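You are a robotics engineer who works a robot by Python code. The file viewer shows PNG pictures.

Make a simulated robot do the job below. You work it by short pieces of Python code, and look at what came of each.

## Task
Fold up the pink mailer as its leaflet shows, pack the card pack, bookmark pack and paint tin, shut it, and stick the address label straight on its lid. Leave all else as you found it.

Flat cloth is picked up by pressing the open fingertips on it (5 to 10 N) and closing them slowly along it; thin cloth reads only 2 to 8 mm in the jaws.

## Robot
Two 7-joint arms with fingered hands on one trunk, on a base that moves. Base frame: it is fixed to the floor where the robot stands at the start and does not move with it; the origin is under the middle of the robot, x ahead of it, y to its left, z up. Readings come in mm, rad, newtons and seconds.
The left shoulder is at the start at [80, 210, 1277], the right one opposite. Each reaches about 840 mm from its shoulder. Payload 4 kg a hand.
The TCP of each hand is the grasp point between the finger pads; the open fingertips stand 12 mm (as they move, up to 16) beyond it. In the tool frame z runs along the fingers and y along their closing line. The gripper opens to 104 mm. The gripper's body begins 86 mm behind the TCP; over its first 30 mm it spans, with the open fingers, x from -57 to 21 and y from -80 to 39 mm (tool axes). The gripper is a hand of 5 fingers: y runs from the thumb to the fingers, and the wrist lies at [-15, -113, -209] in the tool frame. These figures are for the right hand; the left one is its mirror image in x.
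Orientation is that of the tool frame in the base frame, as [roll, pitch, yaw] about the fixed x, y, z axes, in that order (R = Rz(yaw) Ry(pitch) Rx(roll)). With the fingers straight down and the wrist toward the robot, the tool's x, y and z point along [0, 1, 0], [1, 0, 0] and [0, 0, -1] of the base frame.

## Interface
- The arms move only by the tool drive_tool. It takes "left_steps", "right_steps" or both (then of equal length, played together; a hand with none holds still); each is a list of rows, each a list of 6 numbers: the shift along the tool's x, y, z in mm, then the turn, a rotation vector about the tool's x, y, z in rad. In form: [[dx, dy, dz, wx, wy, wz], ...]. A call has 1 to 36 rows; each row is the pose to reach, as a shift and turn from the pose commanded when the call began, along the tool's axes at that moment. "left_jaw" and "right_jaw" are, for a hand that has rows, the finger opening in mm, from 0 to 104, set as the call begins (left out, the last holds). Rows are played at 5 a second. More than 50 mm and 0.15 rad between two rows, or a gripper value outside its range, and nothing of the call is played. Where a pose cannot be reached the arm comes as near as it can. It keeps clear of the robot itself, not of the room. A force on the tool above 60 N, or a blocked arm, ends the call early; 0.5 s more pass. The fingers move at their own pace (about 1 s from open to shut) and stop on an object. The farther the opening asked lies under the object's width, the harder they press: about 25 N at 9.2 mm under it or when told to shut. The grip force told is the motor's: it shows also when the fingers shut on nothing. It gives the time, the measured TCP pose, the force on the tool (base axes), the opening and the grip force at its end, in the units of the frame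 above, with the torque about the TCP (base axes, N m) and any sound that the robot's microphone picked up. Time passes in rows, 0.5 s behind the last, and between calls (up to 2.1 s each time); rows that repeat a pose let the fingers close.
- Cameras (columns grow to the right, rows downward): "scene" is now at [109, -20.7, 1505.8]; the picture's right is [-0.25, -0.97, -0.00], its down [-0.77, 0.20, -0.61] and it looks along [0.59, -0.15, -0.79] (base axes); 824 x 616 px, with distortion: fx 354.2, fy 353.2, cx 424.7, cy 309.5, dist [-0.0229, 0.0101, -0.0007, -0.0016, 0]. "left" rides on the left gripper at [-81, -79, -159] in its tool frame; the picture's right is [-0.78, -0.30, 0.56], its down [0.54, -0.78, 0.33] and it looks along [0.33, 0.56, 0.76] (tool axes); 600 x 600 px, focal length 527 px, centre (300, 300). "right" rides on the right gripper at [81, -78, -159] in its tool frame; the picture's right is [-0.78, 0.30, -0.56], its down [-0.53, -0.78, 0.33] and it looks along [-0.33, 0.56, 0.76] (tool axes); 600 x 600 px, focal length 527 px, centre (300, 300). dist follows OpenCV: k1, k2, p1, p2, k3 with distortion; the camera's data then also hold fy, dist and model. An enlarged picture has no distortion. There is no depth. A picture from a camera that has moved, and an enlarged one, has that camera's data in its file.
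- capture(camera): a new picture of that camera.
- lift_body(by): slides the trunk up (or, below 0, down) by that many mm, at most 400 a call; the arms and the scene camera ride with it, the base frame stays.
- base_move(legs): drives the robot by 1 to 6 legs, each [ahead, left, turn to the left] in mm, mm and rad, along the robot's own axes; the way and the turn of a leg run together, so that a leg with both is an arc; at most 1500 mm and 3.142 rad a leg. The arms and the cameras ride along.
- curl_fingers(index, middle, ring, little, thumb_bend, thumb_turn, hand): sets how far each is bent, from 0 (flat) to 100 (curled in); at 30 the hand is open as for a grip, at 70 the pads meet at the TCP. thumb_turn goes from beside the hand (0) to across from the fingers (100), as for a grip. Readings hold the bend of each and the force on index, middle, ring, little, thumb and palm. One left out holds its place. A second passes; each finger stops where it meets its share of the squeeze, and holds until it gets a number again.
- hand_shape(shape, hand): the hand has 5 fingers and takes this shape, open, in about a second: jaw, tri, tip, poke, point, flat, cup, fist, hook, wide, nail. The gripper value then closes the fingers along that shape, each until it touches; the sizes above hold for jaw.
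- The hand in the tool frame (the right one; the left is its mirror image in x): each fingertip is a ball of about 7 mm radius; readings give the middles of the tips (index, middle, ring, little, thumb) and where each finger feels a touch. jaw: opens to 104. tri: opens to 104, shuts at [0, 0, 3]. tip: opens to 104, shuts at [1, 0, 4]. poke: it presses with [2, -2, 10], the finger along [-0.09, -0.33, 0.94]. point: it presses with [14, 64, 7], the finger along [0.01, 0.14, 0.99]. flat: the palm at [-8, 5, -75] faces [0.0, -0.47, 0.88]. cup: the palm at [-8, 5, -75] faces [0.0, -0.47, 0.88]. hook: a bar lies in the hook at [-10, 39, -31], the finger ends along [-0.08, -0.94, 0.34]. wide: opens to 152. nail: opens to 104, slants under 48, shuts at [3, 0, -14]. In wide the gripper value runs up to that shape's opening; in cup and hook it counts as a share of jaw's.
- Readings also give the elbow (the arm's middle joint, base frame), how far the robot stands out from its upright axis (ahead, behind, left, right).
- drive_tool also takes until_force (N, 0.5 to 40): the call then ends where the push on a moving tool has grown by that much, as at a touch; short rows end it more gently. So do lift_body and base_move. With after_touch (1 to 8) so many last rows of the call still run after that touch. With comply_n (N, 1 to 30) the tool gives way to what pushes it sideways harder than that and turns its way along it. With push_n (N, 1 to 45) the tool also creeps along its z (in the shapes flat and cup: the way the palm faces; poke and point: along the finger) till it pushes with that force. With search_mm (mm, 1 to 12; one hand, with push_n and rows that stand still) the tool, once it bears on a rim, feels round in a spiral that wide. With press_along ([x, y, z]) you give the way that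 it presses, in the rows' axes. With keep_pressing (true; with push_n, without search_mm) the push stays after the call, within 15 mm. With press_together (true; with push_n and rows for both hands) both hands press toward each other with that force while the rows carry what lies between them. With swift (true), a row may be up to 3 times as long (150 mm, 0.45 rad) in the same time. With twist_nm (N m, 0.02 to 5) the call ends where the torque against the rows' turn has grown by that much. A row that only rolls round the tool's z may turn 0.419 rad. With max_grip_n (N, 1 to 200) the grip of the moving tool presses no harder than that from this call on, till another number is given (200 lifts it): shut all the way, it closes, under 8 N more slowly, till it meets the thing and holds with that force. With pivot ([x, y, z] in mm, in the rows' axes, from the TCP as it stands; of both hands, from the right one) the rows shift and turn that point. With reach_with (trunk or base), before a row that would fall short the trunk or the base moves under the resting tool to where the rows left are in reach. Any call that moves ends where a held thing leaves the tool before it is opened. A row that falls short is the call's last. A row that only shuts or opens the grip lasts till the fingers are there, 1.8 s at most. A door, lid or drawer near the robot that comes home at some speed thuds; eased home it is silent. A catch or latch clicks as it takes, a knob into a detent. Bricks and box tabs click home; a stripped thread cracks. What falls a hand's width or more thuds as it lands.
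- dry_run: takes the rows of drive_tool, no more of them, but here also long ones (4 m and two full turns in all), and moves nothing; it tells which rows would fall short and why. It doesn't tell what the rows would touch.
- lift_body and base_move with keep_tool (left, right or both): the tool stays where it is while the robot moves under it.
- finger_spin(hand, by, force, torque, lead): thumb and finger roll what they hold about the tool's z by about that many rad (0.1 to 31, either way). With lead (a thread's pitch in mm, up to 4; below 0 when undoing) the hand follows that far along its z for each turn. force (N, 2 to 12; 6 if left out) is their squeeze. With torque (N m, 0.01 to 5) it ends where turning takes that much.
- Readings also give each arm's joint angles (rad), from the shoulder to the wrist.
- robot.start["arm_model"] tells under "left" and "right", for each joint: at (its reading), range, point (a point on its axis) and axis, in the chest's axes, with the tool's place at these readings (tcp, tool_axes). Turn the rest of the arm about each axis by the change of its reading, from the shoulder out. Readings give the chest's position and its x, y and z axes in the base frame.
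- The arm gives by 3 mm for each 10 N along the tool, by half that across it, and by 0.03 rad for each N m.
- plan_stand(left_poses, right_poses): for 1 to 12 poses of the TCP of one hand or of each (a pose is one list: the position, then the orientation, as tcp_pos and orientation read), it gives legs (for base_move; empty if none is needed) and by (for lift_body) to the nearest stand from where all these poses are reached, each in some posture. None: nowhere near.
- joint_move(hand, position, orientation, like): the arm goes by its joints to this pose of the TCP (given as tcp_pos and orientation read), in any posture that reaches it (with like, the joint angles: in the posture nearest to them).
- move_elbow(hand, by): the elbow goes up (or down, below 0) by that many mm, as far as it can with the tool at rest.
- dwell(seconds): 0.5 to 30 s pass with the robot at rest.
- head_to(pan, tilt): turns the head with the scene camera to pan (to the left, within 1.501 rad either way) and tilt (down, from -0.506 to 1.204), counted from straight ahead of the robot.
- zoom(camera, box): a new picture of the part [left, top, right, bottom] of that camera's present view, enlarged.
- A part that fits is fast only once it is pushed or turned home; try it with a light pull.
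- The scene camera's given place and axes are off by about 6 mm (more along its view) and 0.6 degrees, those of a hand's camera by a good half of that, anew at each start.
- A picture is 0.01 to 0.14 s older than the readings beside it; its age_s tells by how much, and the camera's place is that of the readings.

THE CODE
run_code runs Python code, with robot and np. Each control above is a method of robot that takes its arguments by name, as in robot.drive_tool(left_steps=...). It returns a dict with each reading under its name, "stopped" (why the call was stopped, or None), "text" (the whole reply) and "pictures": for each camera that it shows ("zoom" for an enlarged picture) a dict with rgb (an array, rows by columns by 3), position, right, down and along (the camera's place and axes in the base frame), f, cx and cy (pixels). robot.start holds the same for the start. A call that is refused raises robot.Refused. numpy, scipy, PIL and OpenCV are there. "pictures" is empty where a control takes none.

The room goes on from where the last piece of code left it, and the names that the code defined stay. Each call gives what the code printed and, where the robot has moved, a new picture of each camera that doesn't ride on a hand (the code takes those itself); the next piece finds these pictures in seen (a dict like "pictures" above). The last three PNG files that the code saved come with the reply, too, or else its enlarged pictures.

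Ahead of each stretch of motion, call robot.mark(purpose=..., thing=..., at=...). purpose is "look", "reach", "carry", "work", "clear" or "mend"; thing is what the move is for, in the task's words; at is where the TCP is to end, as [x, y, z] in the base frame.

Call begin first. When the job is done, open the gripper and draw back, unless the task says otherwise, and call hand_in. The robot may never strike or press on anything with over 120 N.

Request:
begin()

```text
The code runs in /workdir/runs/start0.
clock: 0.0
left_tcp_pos: [494.9, 8.4, 1075.3]
left_orientation: [-3.139, 0.0, 1.571]
left_contact_force: [-0.9, -0.7, -0.1]
left_torque: [0.01, 0.01, 0.01]
left_finger_gap: 103.7
left_grasp_force: 0.2
left_shape: jaw
left_bend: [30.0, 30.0, 30.0, 30.0, 30.0, 97.0]
left_finger forces: [0.0, 0.0, 0.0, 0.0, 0.1, 0.0]
left_fingertips: [[-6.4, 57.4, 2.7], [11.3, 58.6, 4.5], [27.5, 59.9, 0.4], [42.6, 57.5, -19.1], [-0.4, -59.4, 2.0]]
left_joint angles: [-0.482, 0.717, -0.098, 1.763, -0.286, -1.906, 0.4]
left_elbow: [242.3, 127.5, 1038.6]
right_tcp_pos: [368.0, -329.8, 1036.8]
right_orientation: [-3.139, -0.001, 1.571]
right_contact_force: [0.4, -0.2, -0.4]
right_torque: [-0.05, -0.02, 0.0]
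right_finger_gap: 103.9
right_grasp_force: 0.1
right_shape: jaw
right_bend: [30.0, 30.0, 30.0, 30.0, 30.0, 97.0]
right_finger forces: [0.0, 0.0, 0.0, 0.0, 0.1, 0.0]
right_fingertips: [[5.7, 58.0, 2.9], [-11.2, 59.1, 4.2], [-27.8, 59.8, 0.3], [-42.2, 57.1, -19.4], [0.6, -59.1, 1.7]]
right_joint angles: [0.529, 0.312, 0.141, 2.262, 0.38, -2.012, -0.412]
right_elbow: [143.9, -242.5, 986.7]
trunk travel left (down, up): [-652.0, 188.0]
robot x, y, heading: [0.4, 2.1, 0.006]
stands out: [570.0, 270.0, 296.0, 392.0]
chest position: [1.8, -0.1, 1277.3]
chest axes: [[1.0, 0.0, -0.0021], [0.0, 1.0, 0.0008], [0.0021, -0.0008, 1.0]]
head pan, tilt: [-0.251, 0.915]
at 0 s; pictures: scene
```

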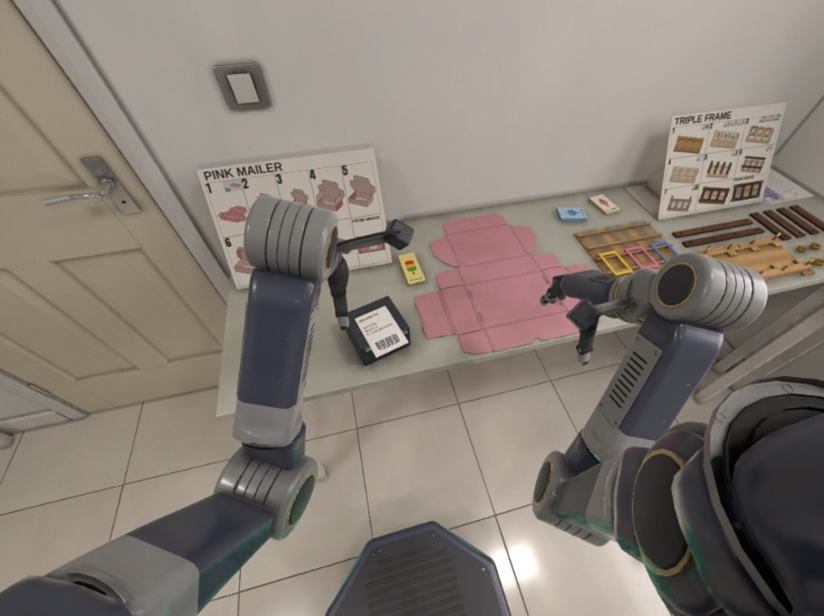

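```python
import numpy as np
from PIL import Image
print(robot.start.keys())
print(robot.start['arm_model'])
def save(p,name): Image.fromarray(p['rgb']).save(name)
r=robot.zoom(camera='scene',box=[190,130,410,300]); save(r['pictures']['zoom'],'z1.png')
r=robot.zoom(camera='scene',box=[400,190,640,370]); save(r['pictures']['zoom'],'z2.png')
r=robot.capture(camera='left'); save(r['pictures']['left'],'l.png')
print(r['text'])
```

```text
dict_keys(['stopped', 'text', 'clock', 'left_tcp_pos', 'left_orientation', 'left_contact_force', 'left_torque', 'left_finger_gap', 'left_grasp_force', 'left_shape', 'left_bend', 'left_finger forces', 'left_fingertips', 'left_joint angles', 'left_elbow', 'right_tcp_pos', 'right_orientation', 'right_contact_force', 'right_torque', 'right_finger_gap', 'right_grasp_force', 'right_shape', 'right_bend', 'right_finger forces', 'right_fingertips', 'right_joint angles', 'right_elbow', 'trunk travel left (down, up)', 'robot x, y, heading', 'stands out', 'chest position', 'chest axes', 'head pan, tilt', 'pictures', 'arm_model'])
{'left': {'at': [-0.48189, 0.71803, -0.09826, 1.76261, -0.28571, -1.90555, 0.39951], 'range': [[-1.8675, 1.8675], [-1.15192, 2.16421], [-2.56563, 2.56563], [0.03491, 2.56563], [-2.86234, 2.86234], [-2.00713, 2.00713], [-3.00197, 3.00197]], 'point': [[77.1, 211.1, 70.1], [77.3, 211.1, 0.1], [129.9, 183.6, -67.6], [240.3, 128.1, -238.5], [273.9, 100.5, -150.6], [374.8, 25.5, 10.0], [417.1, 25.5, -45.7]], 'axis': [[-0.0021, 0.0008, 1.0], [-0.4634, -0.8861, -0.0002], [-0.5846, 0.3055, 0.7516], [-0.5265, -0.8477, -0.0649], [-0.4945, 0.3674, -0.7877], [-0.3102, -0.9212, -0.235], [-0.6045, 0.0004, 0.7966]], 'slides': [False, False, False, False, False, False, False], 'tcp': [489.0, 10.4, -198.8], 'tool_axes': [[0.0004, 1.0, -0.0002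], [1.0, -0.0004, 0.0033], [0.0033, -0.0002, -1.0]]}, 'right': {'at': [0.52918, 0.31154, 0.1412, 2.26125, 0.38101, -2.01202, -0.41172], 'range': [[-1.8675, 1.8675], [-1.15192, 2.16421], [-2.56563, 2.56563], [0.03491, 2.56563], [-2.86234, 2.86234], [-2.00713, 2.00713], [-3.00197, 3.00197]], 'point': [[77.1, -208.9, 70.4], [77.3, -208.9, 0.4], [101.3, -222.9, -85.2], [142.4, -243.6, -291.0], [167.5, -268.3, -199.5], [249.5, -342.0, -27.8], [291.8, -342.1, -83.6]], 'axis': [[0.0021, -0.0008, -1.0], [-0.5048, -0.8632, -0.0003], [0.2666, -0.1555, -0.9512], [-0.6153, -0.787, -0.0438], [0.4021, -0.3612, 0.8413], [-0.3192, -0.9166, -0.2409], [0.6042, -0.0009, -0.7968]], 'slides': [False, False, False, False, False, False, False], 'tcp': [363.6, -327.2, -236.7], 'tool_axes': [[0.0004, 1.0, -0.0009], [1.0, -0.0004, 0.003], [0.003, -0.0009, -1.0]]}}
taken
at 0 s; pictures: z1.png, z2.png, l.png
```

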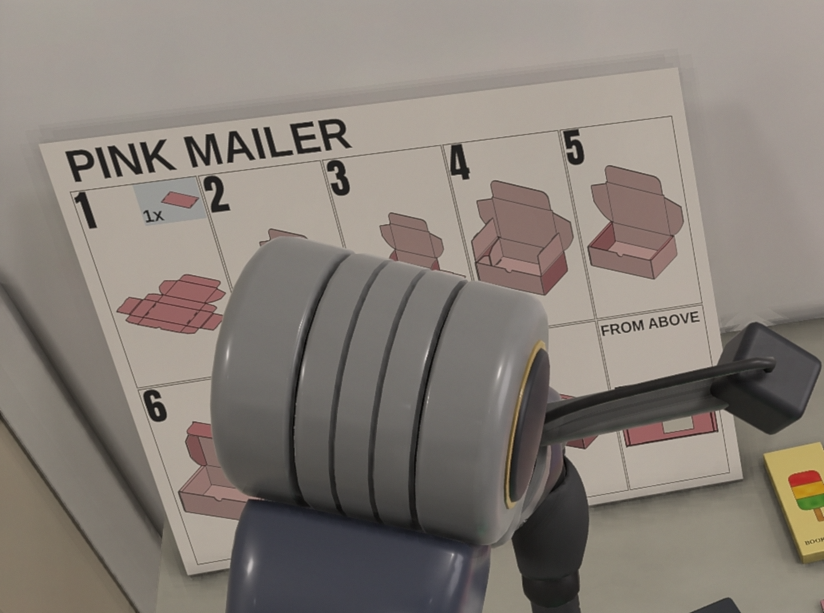

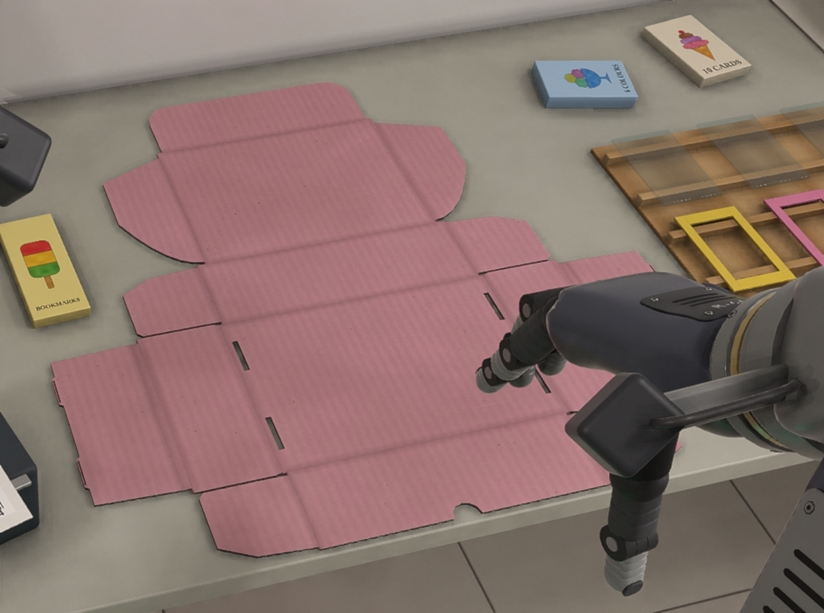

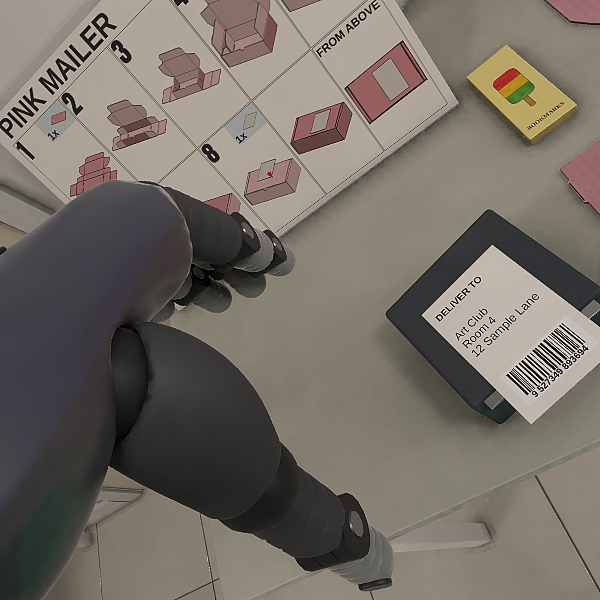

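```python
r=robot.zoom(camera='left',box=[50,30,230,210]); save(r['pictures']['zoom'],'z1.png')
r=robot.zoom(camera='left',box=[170,0,330,160]); save(r['pictures']['zoom'],'z2.png')
r=robot.zoom(camera='left',box=[220,20,440,240]); save(r['pictures']['zoom'],'z3.png')
print(r['pictures']['zoom'].keys(), r['pictures']['zoom']['rgb'].shape)
```

```text
dict_keys(['position', 'right', 'down', 'along', 'f', 'cx', 'cy', 'age_s', 'rgb']) (600, 600, 3)
at 0 s; pictures: z1.png, z2.png, z3.png
```

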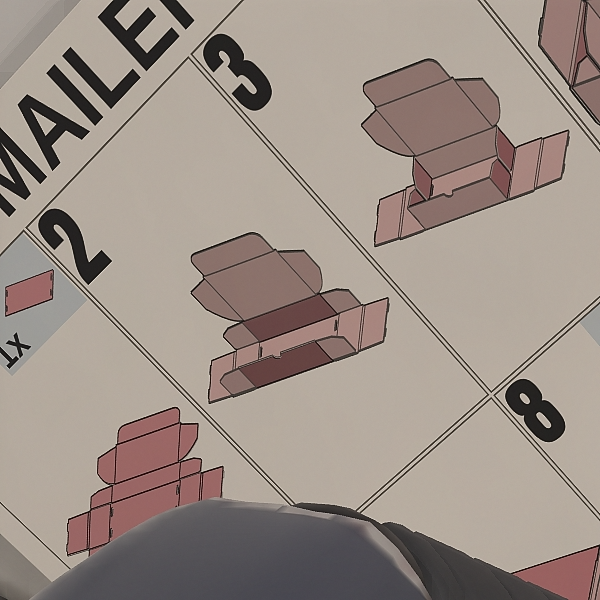

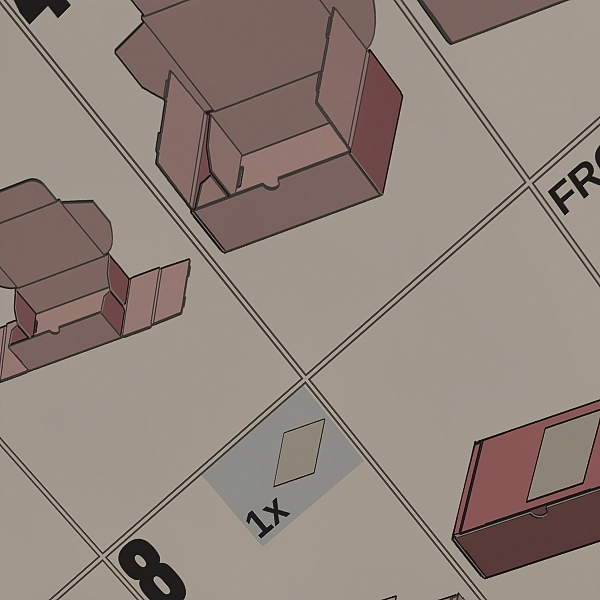

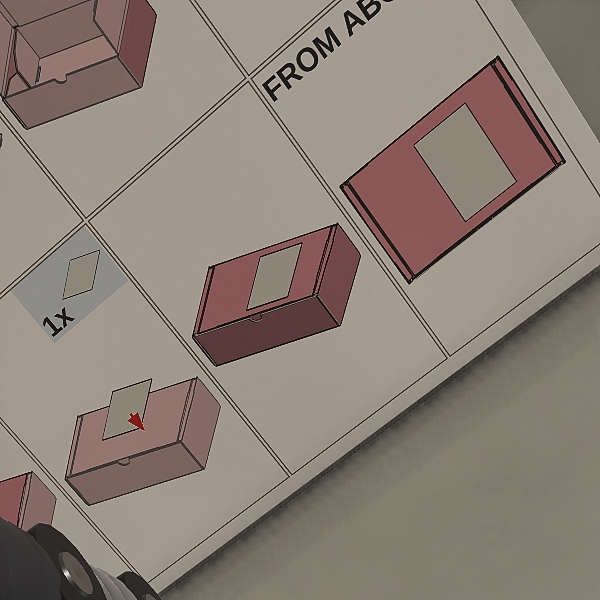

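```python
r=robot.zoom(camera='scene',box=[280,160,390,240]); save(r['pictures']['zoom'],'z1.png')
r=robot.zoom(camera='scene',box=[200,170,290,290]); save(r['pictures']['zoom'],'z2.png')
r=robot.capture(camera='right'); save(r['pictures']['right'],'r.png')
```

```text
at 0 s; pictures: z1.png, z2.png, r.png
```

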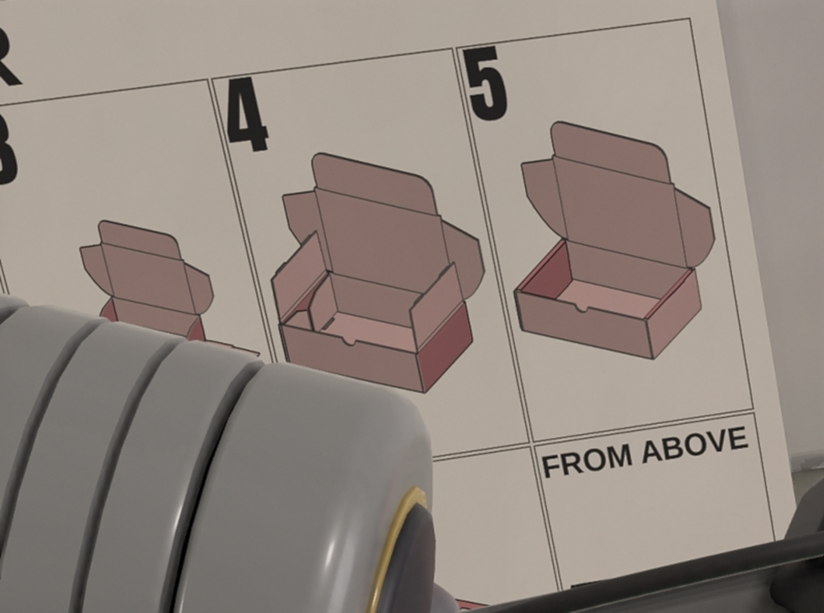

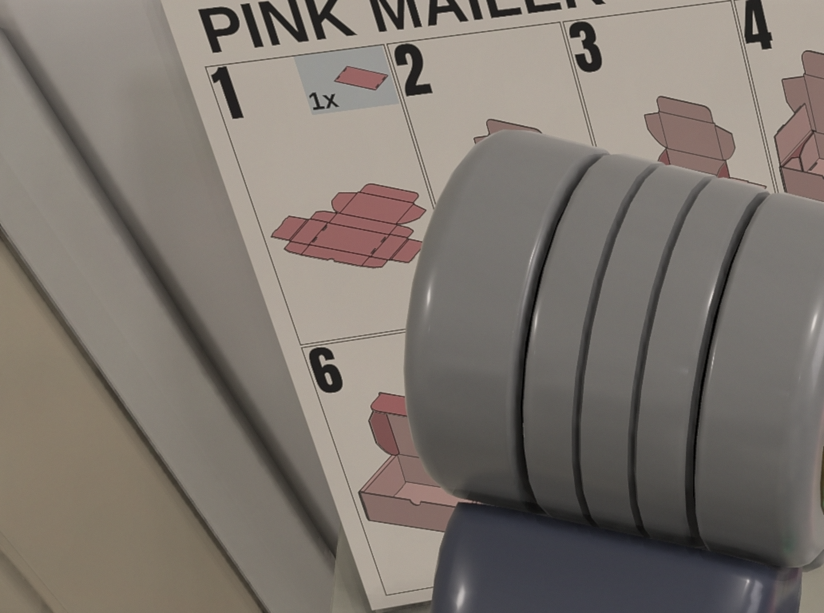

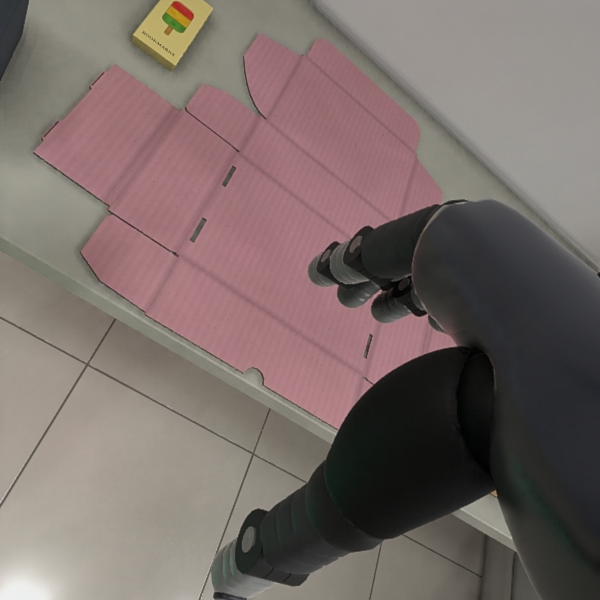

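```python
import cv2
from scipy.spatial.transform import Rotation as Rot
def ray(p,u,v):
    if 'dist' in p and p.get('dist') is not None:
        K=np.array([[p['f'],0,p['cx']],[0,p.get('fy',p['f']),p['cy']],[0,0,1]],float)
        x,y=cv2.undistortPoints(np.array([[[u,v]]],float),K,np.array(p['dist'],float))[0,0]
    else:
        x,y=(u-p['cx'])/p['f'],(v-p['cy'])/p['f']
    d=x*np.array(p['right'])+y*np.array(p['down'])+np.array(p['along'])
    return np.array(p['position'],float),d/np.linalg.norm(d)
def onz(p,u,v,z):
    o,d=ray(p,u,v); return o+d*(z-o[2])/d[2]
def proj(p,P):
    q=np.array(P,float)-np.array(p['position'])
    M=np.linalg.inv(np.array([p['right'],p['down'],p['along']],float).T)
    c=q@M.T
    if 'dist' in p and p.get('dist') is not None:
        K=np.array([[p['f'],0,p['cx']],[0,p.get('fy',p['f']),p['cy']],[0,0,1]],float)
        uv,_=cv2.projectPoints(c.reshape(-1,3),np.zeros(3),np.zeros(3),K,np.array(p['dist'],float))
        return uv.reshape(c.shape[:-1]+(2,))
    return np.stack([p['cx']+p['f']*c[...,0]/c[...,2],p['cy']+p['f']*c[...,1]/c[...,2]],-1)
def tri(*obs):
    A=np.zeros((3,3));b=np.zeros(3);R=[]
    for p,u,v in obs:
        o,d=ray(p,u,v);M=np.eye(3)-np.outer(d,d);A+=M;b+=M@o;R.append((o,M))
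    P=np.linalg.solve(A,b)
    return P,[round(float(np.linalg.norm(M@(P-o))),1) for o,M in R]
np.set_printoptions(precision=1,suppress=True,linewidth=150)
S0=robot.zoom(camera='scene',box=[400,190,640,370])['pictures']['zoom']
R0=robot.capture(camera='right')['pictures']['right']
L0=robot.capture(camera='left')['pictures']['left']
for p in (S0,R0,L0): print({k:v for k,v in p.items() if k!='rgb'})
for a,b in [((241,355),(229,176)),((275,433),(198,230)),((52,363),(114,65)),((95,505),(34,152)),((318,549),(146,313)),((104,184),(258,34)),((543,381),(369,346)),((467,504),(256,368))]:
    print(tri((S0,*a),(R0,*b)))
Sa=robot.zoom(camera='scene',box=[405,270,525,360])['pictures']['zoom'];save(Sa,'z1.png')
Ra=robot.zoom(camera='right',box=[20,50,290,320])['pictures']['zoom'];save(Ra,'z2.png')
Sb=robot.zoom(camera='scene',box=[330,240,450,370])['pictures']['zoom'];save(Sb,'z3.png')
```

```text
{'position': array([ 109. ,  -20.7, 1505.8]), 'right': array([-0.2, -1. , -0. ]), 'down': array([-0.8,  0.2, -0.6]), 'along': array([ 0.6, -0.2, -0.8]), 'f': 1190.6, 'cx': 87.4, 'cy': 406.6, 'age_s': 0.031}
{'position': array([ 290.1, -247.3, 1195. ]), 'right': array([ 0.3, -0.8,  0.6]), 'down': array([-0.8, -0.5, -0.3]), 'along': array([ 0.6, -0.3, -0.8]), 'f': 527.3, 'cx': 300.0, 'cy': 300.0, 'age_s': 0.037}
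{'position': array([ 414.7,  -72.9, 1233.8]), 'right': array([-0.3, -0.8, -0.6]), 'down': array([-0.8,  0.5, -0.3]), 'along': array([ 0.6,  0.3, -0.8]), 'f': 527.3, 'cx': 300.0, 'cy': 300.0, 'age_s': 0.047}
(array([ 704.1, -308.2,  738.5]), [4.5, 4.5])
(array([ 626.9, -311. ,  726.5]), [3.3, 3.3])
(array([ 726.2, -149.2,  747.5]), [2.8, 2.8])
(array([ 585.9, -148.7,  740.9]), [1.9, 1.9])
(array([ 523.8, -311. ,  707.1]), [1.0, 1.0])
(array([ 920.2, -247.1,  754.2]), [4.7, 4.7])
(array([ 543.6, -474.6,  844.7]), [7.1, 7.1])
(array([ 538.6, -445.3,  698.4]), [1.9, 1.9])
at 0 s; pictures: z1.png, z2.png, z3.png
```

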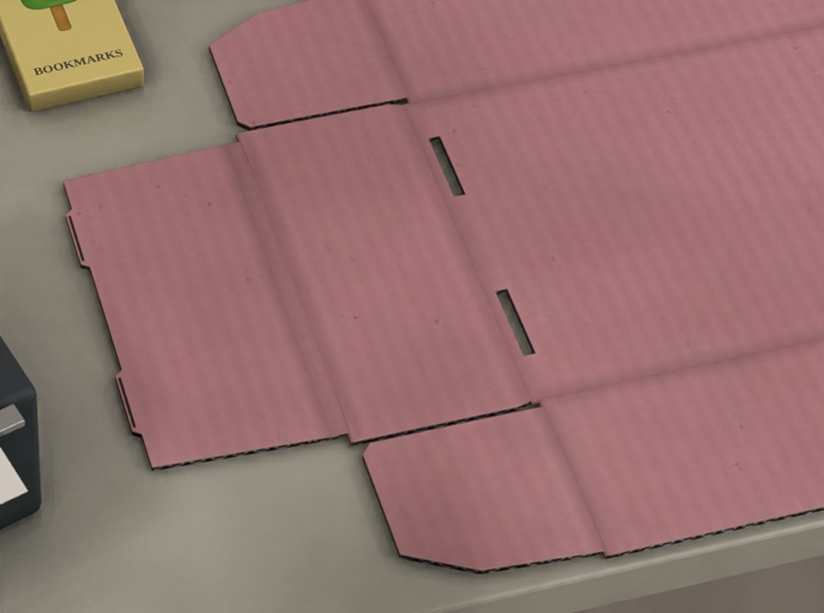

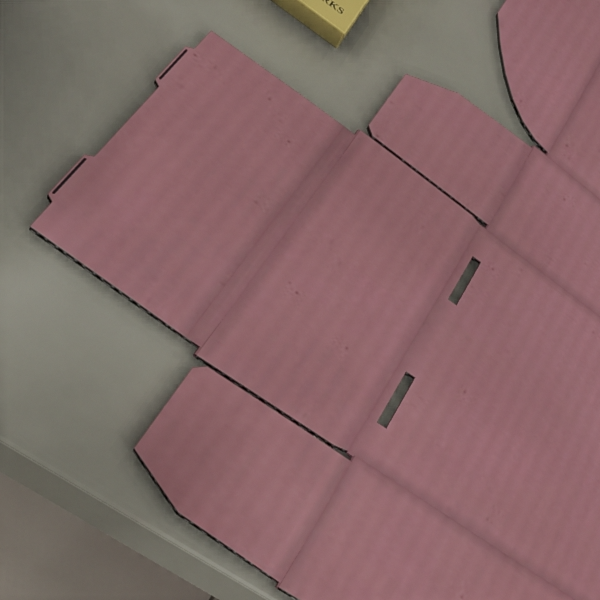

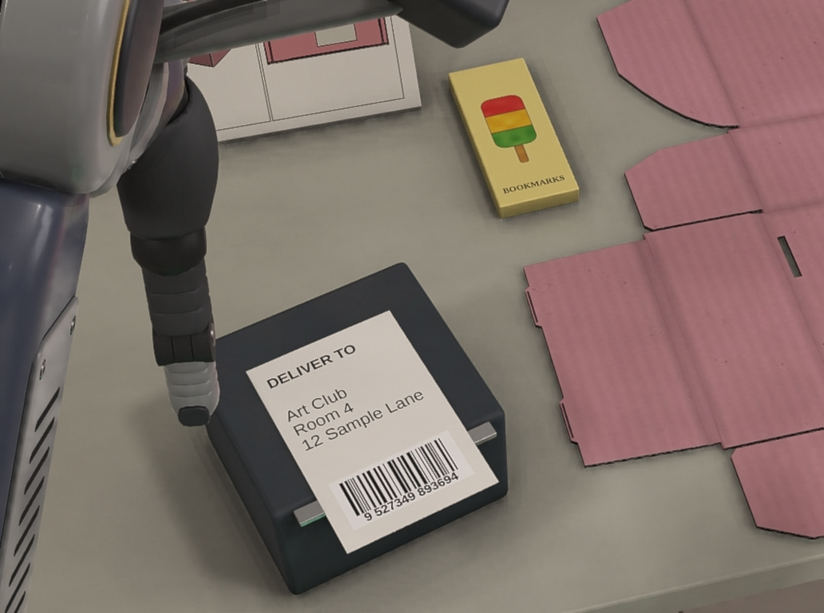

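```python
np.set_printoptions(precision=3,suppress=True,linewidth=150)
La=robot.zoom(camera='left',box=[400,0,600,230])['pictures']['zoom'];save(La,'z1.png')
Lb=robot.zoom(camera='left',box=[370,195,600,435])['pictures']['zoom'];save(Lb,'z2.png')
Rb=robot.zoom(camera='right',box=[90,0,290,150])['pictures']['zoom'];save(Rb,'z3.png')
for p in (La,Lb,Rb): print(p['rgb'].shape,{k:v for k,v in p.items() if k!='rgb'})
```

```text
(600, 600, 3) {'position': array([ 414.7,  -72.9, 1233.8]), 'right': array([-0.298, -0.775, -0.558]), 'down': array([-0.777,  0.536, -0.33 ]), 'along': array([ 0.555,  0.335, -0.761]), 'f': 1375.5, 'cx': -182.6, 'cy': 782.6, 'age_s': 0.047}
(600, 600, 3) {'position': array([ 414.7,  -72.9, 1233.8]), 'right': array([-0.298, -0.775, -0.558]), 'down': array([-0.777,  0.536, -0.33 ]), 'along': array([ 0.555,  0.335, -0.761]), 'f': 1318.2, 'cx': -150.0, 'cy': 262.5, 'age_s': 0.047}
(600, 600, 3) {'position': array([ 290.1, -247.3, 1195. ]), 'right': array([ 0.296, -0.776,  0.557]), 'down': array([-0.778, -0.534, -0.331]), 'along': array([ 0.554, -0.335, -0.762]), 'f': 1581.9, 'cx': 630.0, 'cy': 900.0, 'age_s': 0.037}
at 0 s; pictures: z1.png, z2.png, z3.png
```

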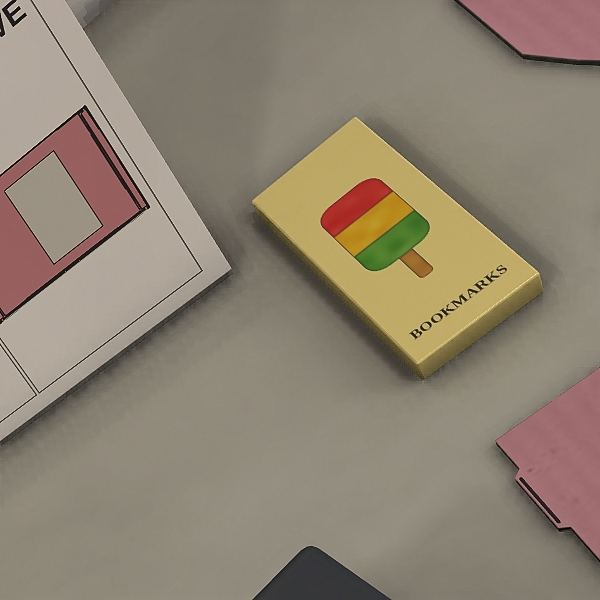

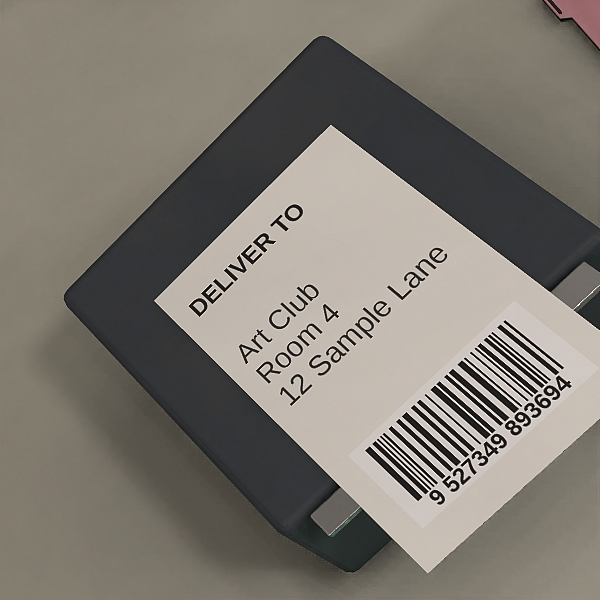

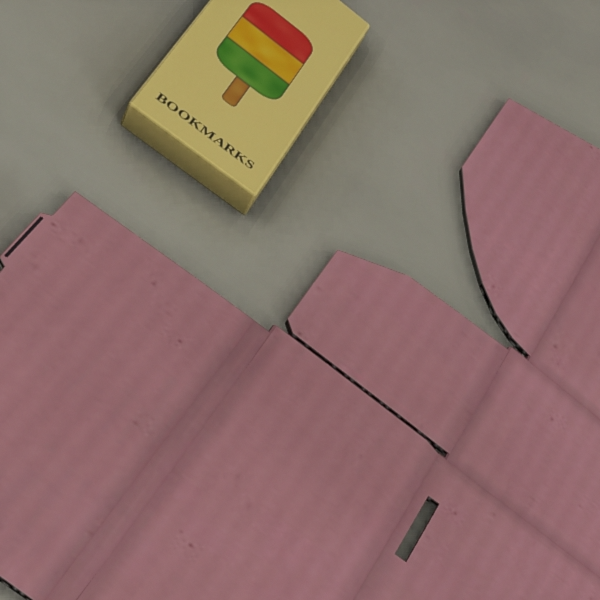

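```python
np.set_printoptions(precision=1,suppress=True,linewidth=150)
print('blank corner',tri((La,496,441),(Rb,76,192)),tri((La,496,441),(Sb,524,267)),tri((La,496,441),(Rb,76,192),(Sb,524,267)))
print('wing corner',tri((La,524,54),(Rb,460,170)),tri((La,524,54),(Rb,460,170),(Sb,618,72)))
print('bm near right top',tri((La,539,272),(Rb,250,196)),tri((La,539,272),(Rb,250,196),(Sb,579,189)))
print('bm near left top',tri((La,418,364),(Rb,129,103)),tri((La,418,364),(Rb,129,103),(Sb,501,205)))
print('bm far right top',tri((La,356,117),(Rb,369,25)),tri((La,356,117),(Rb,369,25),(Sb,524,58)))
print('bm near right bot',tri((La,543,290),(Rb,246,214)))
print('label',tri((Lb,331,125),(Sb,389,310)),tri((Lb,154,301),(Sb,246,372)),tri((Lb,428,573),(Sb,347,553)))
```

```text
blank corner (array([ 698.5, -157.8,  782.3]), [0.5, 0.5]) (array([ 694.6, -149.2,  785.5]), [8.3, 8.3]) (array([ 708.1, -153.2,  768.7]), [7.5, 2.9, 9.5])
wing corner (array([ 832.6, -250.9,  784.3]), [0.8, 0.8]) (array([ 840.8, -247.1,  776. ]), [7.3, 3.5, 10.8])
bm near right top (array([ 739.1, -200. ,  791.9]), [1.6, 1.6]) (array([ 747.3, -196.2,  781.5]), [7.7, 2.1, 9.6])
bm near left top (array([ 737.1, -153.6,  791.7]), [0.9, 0.9]) (array([ 748.1, -149. ,  778.7]), [7.6, 2.1, 9.1])
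bm far right top (array([ 850.8, -194.6,  794. ]), [0.6, 0.6]) (array([ 861.8, -190.6,  783.1]), [7.3, 3.2, 10.1])
bm near right bot (array([ 740.6, -200.8,  781.5]), [0.4, 0.4])
label (array([653.2, -67.3, 817. ]), [7.5, 7.5]) (array([639.4,  14.1, 804.9]), [5.6, 5.6]) (array([506.8, -20.9, 829.9]), [6.9, 6.9])
at 0 s; pictures: none, as the robot has not moved
```

```python
def rect(p,z,xr,yr,s=1.5,grid=50):
    xs=np.arange(xr[1],xr[0],-1/s); ys=np.arange(yr[1],yr[0],-1/s)
    X,Y=np.meshgrid(xs,ys,indexing='ij')
    uv=proj(p,np.stack([X,Y,np.full_like(X,z)],-1)).astype(np.float32)
    im=cv2.remap(p['rgb'],uv[...,0]-0.5,uv[...,1]-0.5,cv2.INTER_CUBIC).copy()
    if grid:
        for x in range(int(np.ceil(xr[0]/grid)*grid),int(xr[1]),grid):
            r_=int((xr[1]-x)*s); cv2.line(im,(0,r_),(12,r_),(0,0,255),1); cv2.putText(im,str(x),(14,r_+4),0,0.4,(0,0,255),1)
            for y in range(int(np.ceil(yr[0]/grid)*grid),int(yr[1]),grid):
                cv2.drawMarker(im,(int((yr[1]-y)*s),r_),(0,0,255),cv2.MARKER_CROSS,5,1)
        for y in range(int(np.ceil(yr[0]/grid)*grid),int(yr[1]),grid):
            c=int((yr[1]-y)*s); cv2.putText(im,str(y),(c-16,12),0,0.4,(0,0,255),1)
    return im
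Image.fromarray(rect(R0,782,(460,1000),(-720,-100),1.7)).save('z1.png')
Image.fromarray(rect(S0,782,(460,1000),(-900,-100),1.5)).save('z2.png')
SF=robot.capture(camera='scene')['pictures']['scene']
Image.fromarray(rect(SF,782,(400,1100),(-1300,400),0.8,100)).save('z3.png')
```

```text
at 0 s; pictures: z1.png, z2.png, z3.png
```

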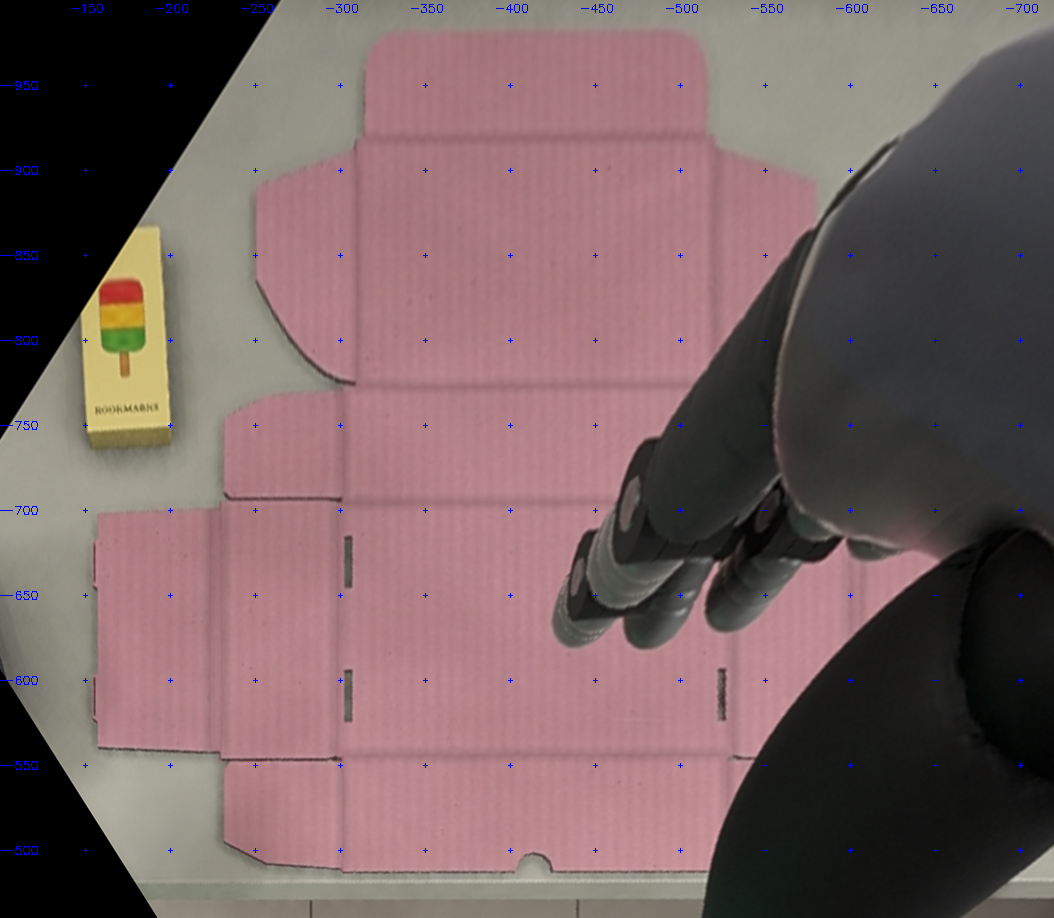

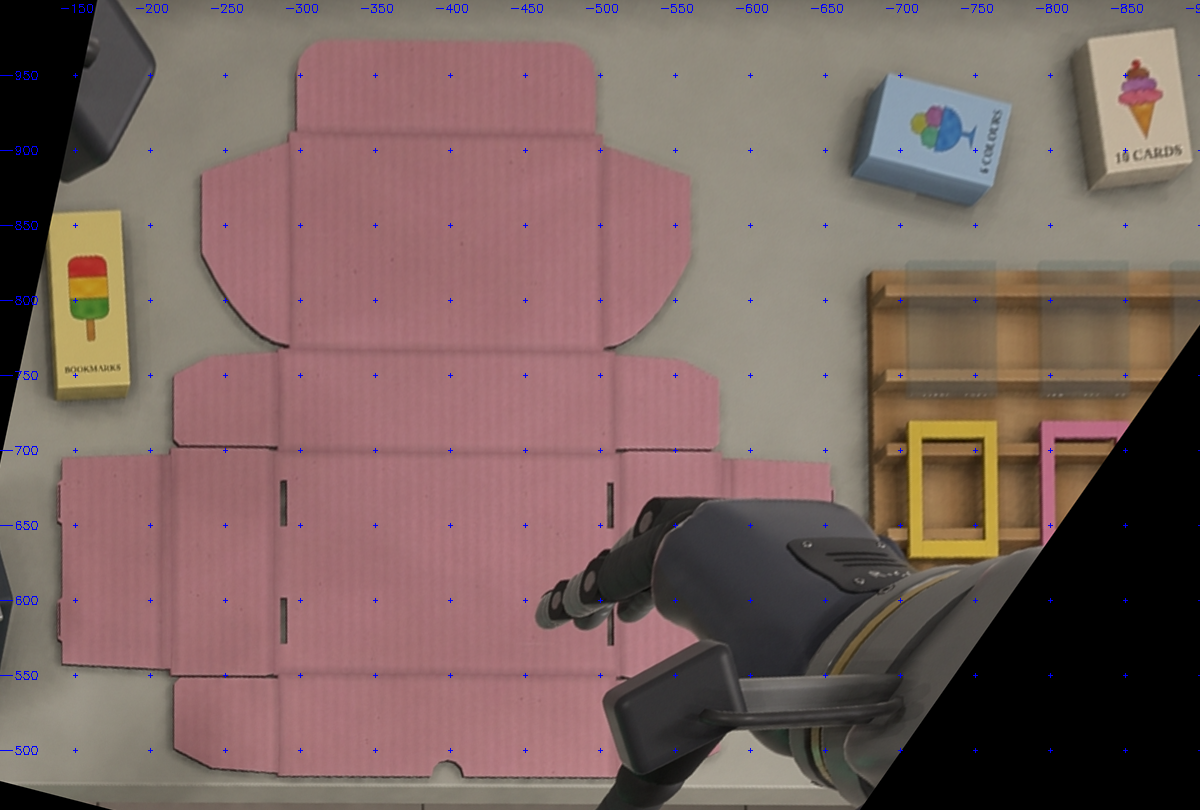

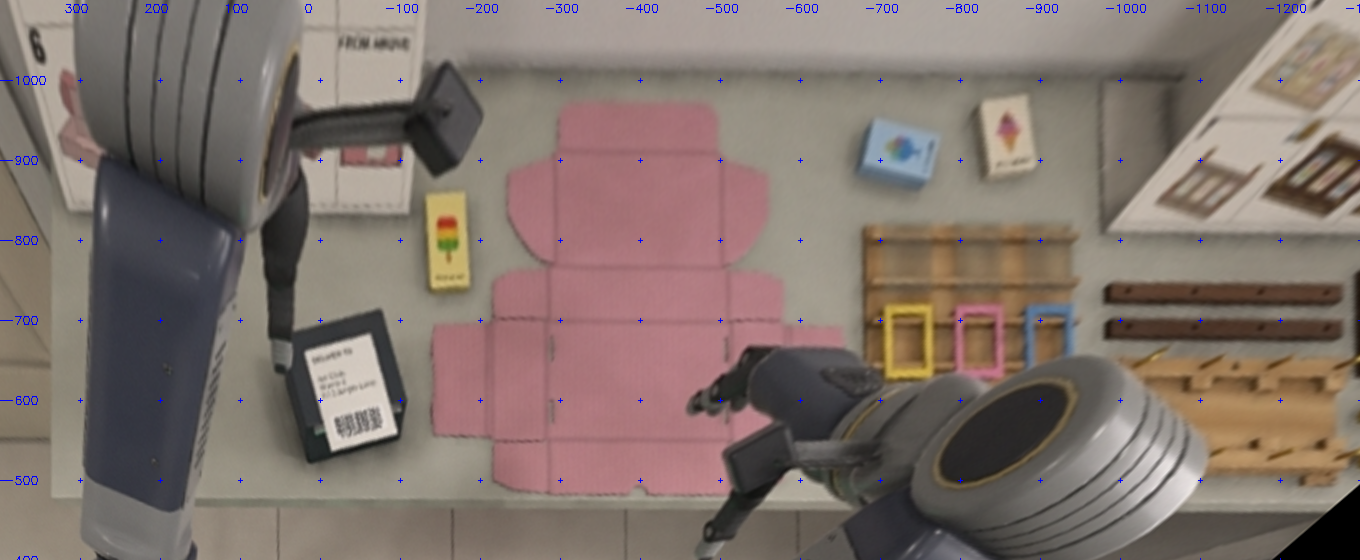

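```python
import time
a=robot.zoom(camera='right',box=[20,100,120,200])['pictures']['zoom']['rgb']
b=robot.zoom(camera='right',box=[190,300,290,400])['pictures']['zoom']['rgb']
Image.fromarray(np.hstack([a,b])).save('z1.png')
a=robot.zoom(camera='right',box=[300,220,420,340])['pictures']['zoom']['rgb']
b=robot.zoom(camera='left',box=[310,490,420,600])['pictures']['zoom']['rgb']
Image.fromarray(np.hstack([a,b])).save('z2.png')
a=robot.zoom(camera='scene',box=[525,265,625,365])['pictures']['zoom']['rgb']
Image.fromarray(a).save('z3.png')
```

```text
at 0 s; pictures: z1.png, z2.png, z3.png
```

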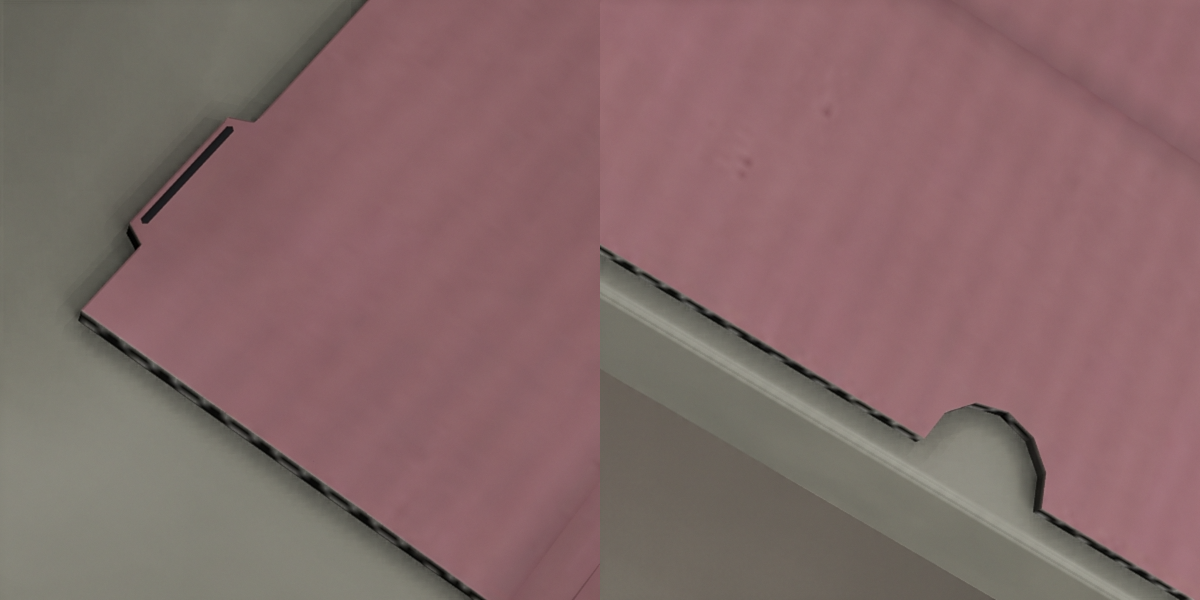

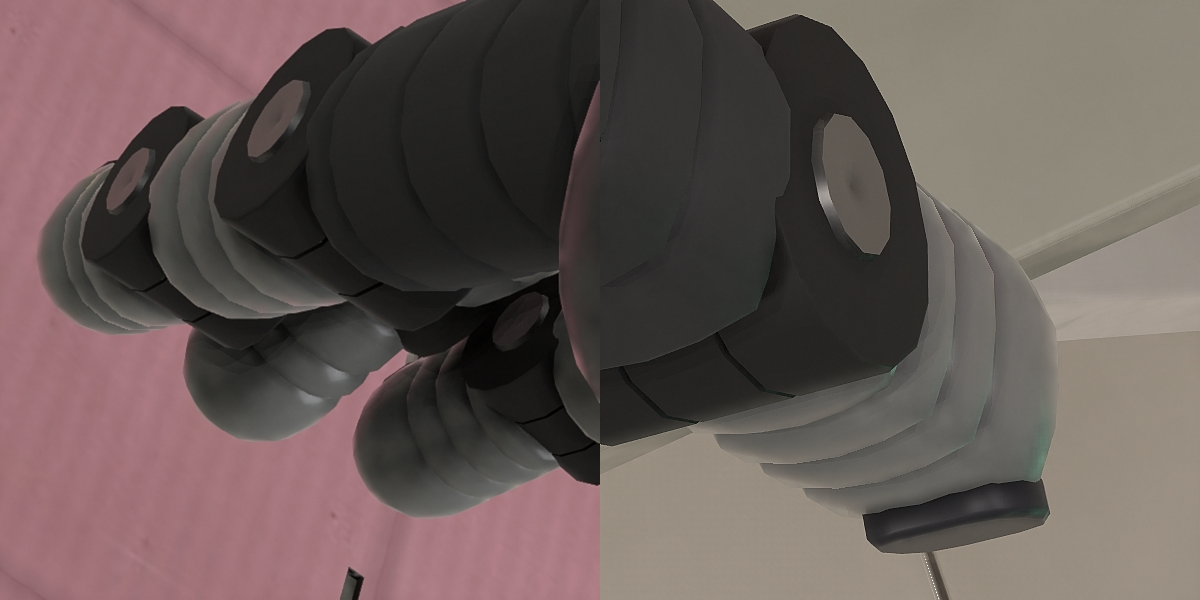

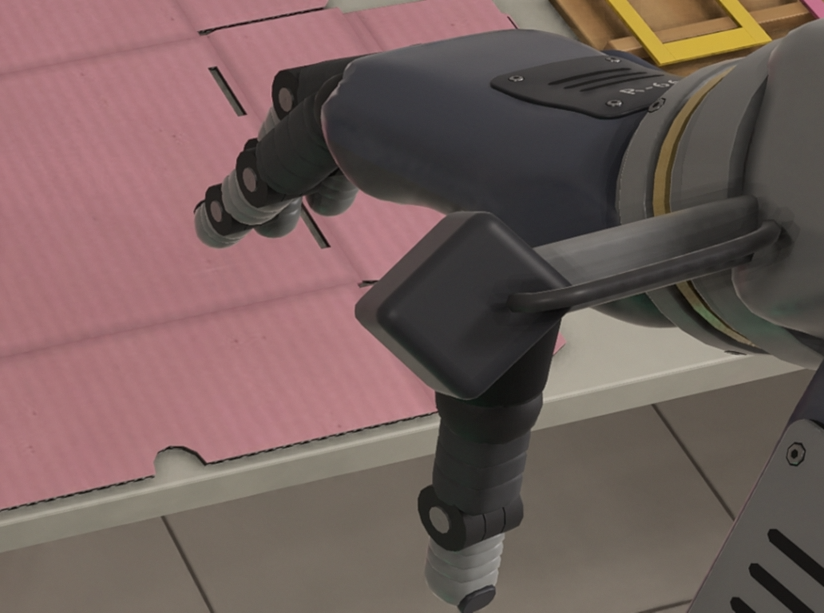

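```python
from scipy.optimize import least_squares
AM=robot.start['arm_model']
def fk(hand,q,full=False):
    m=AM[hand]; R=np.eye(3); t=np.zeros(3); pts=[]; axs=[]
    for i in range(7):
        p=np.array(m['point'][i]); a=np.array(m['axis'][i]); a=a/np.linalg.norm(a)
        pts.append(R@p+t); axs.append(R@a)
        Ri=Rot.from_rotvec(a*(q[i]-m['at'][i])).as_matrix()
        t=R@(p-Ri@p)+t; R=R@Ri
    P=R@np.array(m['tcp'])+t; T=R@np.array(m['tool_axes']).T
    return (P,T,np.array(pts),np.array(axs)) if full else (P,T)
def RPY(o): return Rot.from_euler('xyz',o).as_matrix()
def toRPY(R): return Rot.from_matrix(R).as_euler('xyz')
def ik(hand,P,T,chest,q0,it=60):
    lo,hi=np.array(AM[hand]['range']).T; q=np.array(q0,float); Pc=np.array(P)-np.array(chest)
    for k in range(it):
        p,R,pts,axs=fk(hand,q,True)
        e=np.r_[(Pc-p)/300,Rot.from_matrix(T@R.T).as_rotvec()]
        J=np.vstack([np.cross(axs,p-pts).T/300,axs.T])
        Ji=J.T@np.linalg.inv(J@J.T+1e-3*np.eye(6))
        u=(q-(lo+hi)/2)/((hi-lo)/2)
        dq=Ji@e+(np.eye(7)-Ji@J)@(-0.15*u**5)*(k<it-8)
        dq*=min(1,0.3/max(1e-9,np.abs(dq).max()))
        q=np.clip(q+dq,lo,hi)
    p,R=fk(hand,q)
    return q,np.linalg.norm(Pc-p),np.linalg.norm(Rot.from_matrix(T@R.T).as_rotvec()),np.min(np.minimum(q-lo,hi-q))
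st=robot.start
for h in ('left','right'):
    p,R=fk(h,st[h+'_joint angles']); C=np.array(st['chest axes']).T
    print(h,C@p+st['chest position'],st[h+'_tcp_pos'])
R0m=np.array([[0,1,0],[1,0,0],[0,0,-1.]])
def ori(head,pitch=0,roll=0):
    # head: heading of tool y (deg, left +); pitch>0 tips the fingers steeper/back; roll about heading axis
    return Rot.from_euler('ZXY',[head,roll,pitch],degrees=True).as_matrix()@R0m
print(toRPY(ori(0)), ori(0,20))
TIP={'right':np.array([14,105,-20.]),'left':np.array([-14,105,-20.])}
keys=[('left',(565,-415,790),ori(0,12)),('left',(450,-415,785),ori(-20,12)),('left',(530,-415,790),ori(-20,12)),('left',(520,-400,790),ori(-60,35)),
('right',(645,-520,790),ori(90,8)),('right',(560,-520,835),ori(90,8)),('right',(385,-490,770),ori(60,5)),('right',(465,-490,830),ori(60,5)),
('right',(470,-585,770),ori(20,5)),('right',(515,-470,830),ori(90,0)),('right',(515,-440,900),ori(90,0)),('right',(605,-590,820),ori(90,15))]
for bx in (0,50,100):
  for dz in (0,-80,-160):
    out=[]
    for h,p,T in keys:
        q,ep,er,mg=ik(h,np.array(p)-T@TIP[h],T,(bx,-415,1277+dz),st[h+'_joint angles'])
        out.append('%3.0f/%.2f'%(ep,mg))
    print(bx,dz,' '.join(out))
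```

```text
left [ 490.1   10.6 1077.1] [494.9, 8.4, 1075.3]
right [ 364.9 -327.2 1039.8] [368.0, -329.8, 1036.8]
[3.1 0.  1.6] [[ 0.   0.9 -0.3]
 [ 1.   0.   0. ]
 [ 0.  -0.3 -0.9]]
0 0   0/0.75   0/0.82   0/0.80   0/0.36 202/0.00   0/0.53   0/0.66   0/0.51   0/0.89   0/0.52   0/0.45  36/0.00
0 -80   0/0.50   0/0.53   0/0.53   0/0.14 188/0.00   0/0.39   0/0.43   0/0.30   0/0.65   0/0.42   0/0.41   0/0.26
0 -160   0/0.26   0/0.21   0/0.25   0/0.07  64/0.00   0/0.34   0/0.16   0/0.24   0/0.42   0/0.40   0/0.42   0/0.30
50 0   0/0.71   0/0.74   0/0.79   0/0.29  51/0.00   0/0.44   0/0.69   0/0.49   0/0.78   0/0.45   0/0.39   0/0.51
50 -80   0/0.45   0/0.52   0/0.51   0/0.06   0/0.30   0/0.36   0/0.46   0/0.25   0/0.53   0/0.37   0/0.41   0/0.35
50 -160   0/0.20   0/0.20   0/0.21   0/0.18   0/0.38   0/0.38   0/0.18   0/0.10   0/0.32   0/0.40   0/0.46   0/0.30
100 0   0/0.69   0/0.65   0/0.79   0/0.24   0/0.46   0/0.37   0/0.67   0/0.50   0/0.62   0/0.37   0/0.30   0/0.41
100 -80   0/0.42   0/0.41   0/0.52   3/0.00   0/0.43   0/0.33   0/0.46   0/0.23   0/0.43   0/0.28   0/0.37   0/0.32
100 -160   0/0.14   0/0.21   0/0.19   0/0.30   0/0.36   0/0.42   0/0.24   7/0.00   0/0.20   0/0.40   0/0.50   0/0.35
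at 0 s; pictures: none, as the robot has not moved
```

```python
ST=dict(robot.start)
def upd(r,show=True):
    global ST
    ST.update({k:v for k,v in r.items() if k!='pictures'})
    if show:
        print('t',r.get('clock'),'stopped:',r.get('stopped'))
        for h in ('left','right'):
            print(h,r[h+'_tcp_pos'],r[h+'_orientation'],'F',r[h+'_contact_force'],'gap',r[h+'_finger_gap'],'ff',r[h+'_finger forces'])
        for l in r['text'].split('\n'):
            k=l.split(':')[0]
            if k not in robot.start: print('  >',l)
    return r
robot.mark(purpose='reach',thing='pink mailer',at=[585,-407,1075])
r=upd(robot.base_move(legs=[[88,-417,-0.006]]))
r=upd(robot.head_to(pan=0,tilt=1.05),False)
print(r['robot x, y, heading'],r['chest position'])
L1=robot.capture(camera='left')['pictures']['left'];R1=robot.capture(camera='right')['pictures']['right']
Image.fromarray(np.hstack([L1['rgb'],R1['rgb']])).save('z1.png')
```

```text
t 3.2 stopped: None
left [582.8, -423.3, 1075.4] [-3.139, -0.002, 1.571] F [-0.3, 0.0, -0.5] gap 103.7 ff [0.0, 0.0, 0.0, 0.0, 0.0, 0.0]
right [456.4, -761.3, 1037.9] [-3.139, -0.003, 1.571] F [-0.2, -1.5, 0.3] gap 103.9 ff [0.0, 0.1, 0.0, 0.0, 0.0, 0.1]
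[84.2, -430.6, -0.001] [91.6, -430.8, 1276.7]
at 4 s; pictures: scene, z1.png
```

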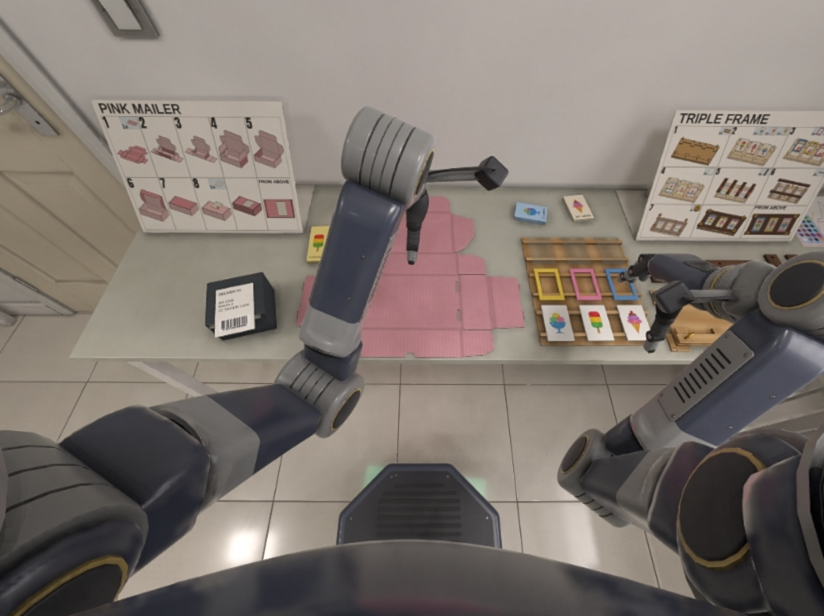

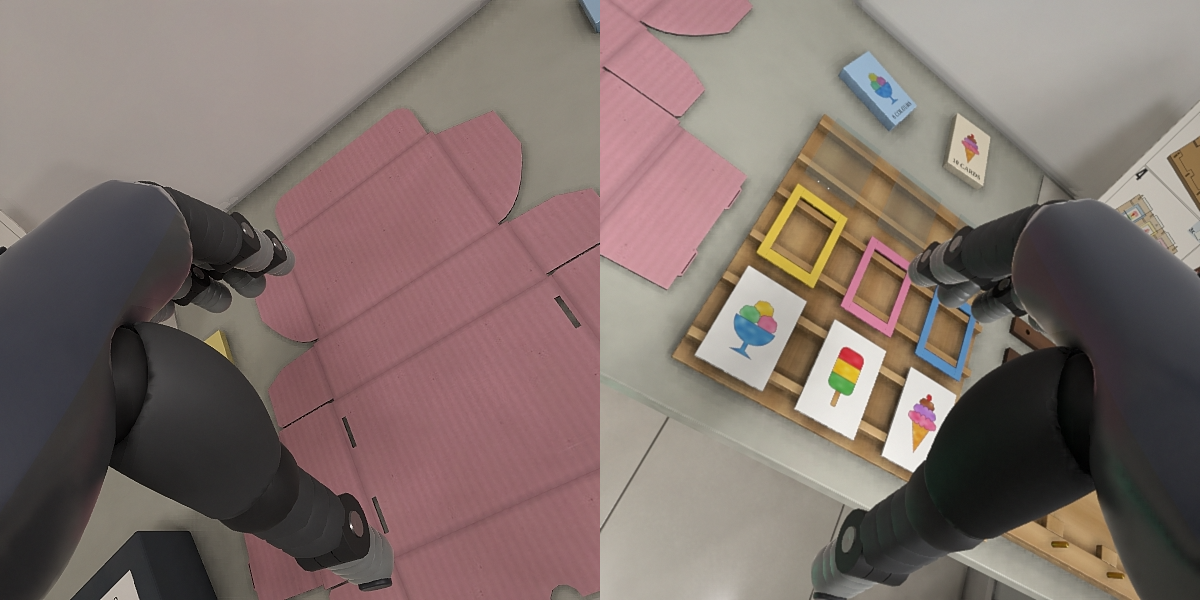

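```python
r=robot.zoom(camera='scene',box=[120,170,305,240]); save(r['pictures']['zoom'],'z1.png')
S1=robot.zoom(camera='scene',box=[390,180,650,375])['pictures']['zoom'];save(S1,'z2.png')
SF1=seen['scene']
S1b=robot.zoom(camera='scene',box=[190,210,400,367])['pictures']['zoom'];save(S1b,'z3.png')
R1a=robot.zoom(camera='right',box=[0,0,300,300])['pictures']['zoom']
R1b=robot.zoom(camera='right',box=[220,30,410,220])['pictures']['zoom']
L1a=robot.zoom(camera='left',box=[240,90,600,450])['pictures']['zoom']
```

```text
at 4 s; pictures: z1.png, z2.png, z3.png
```

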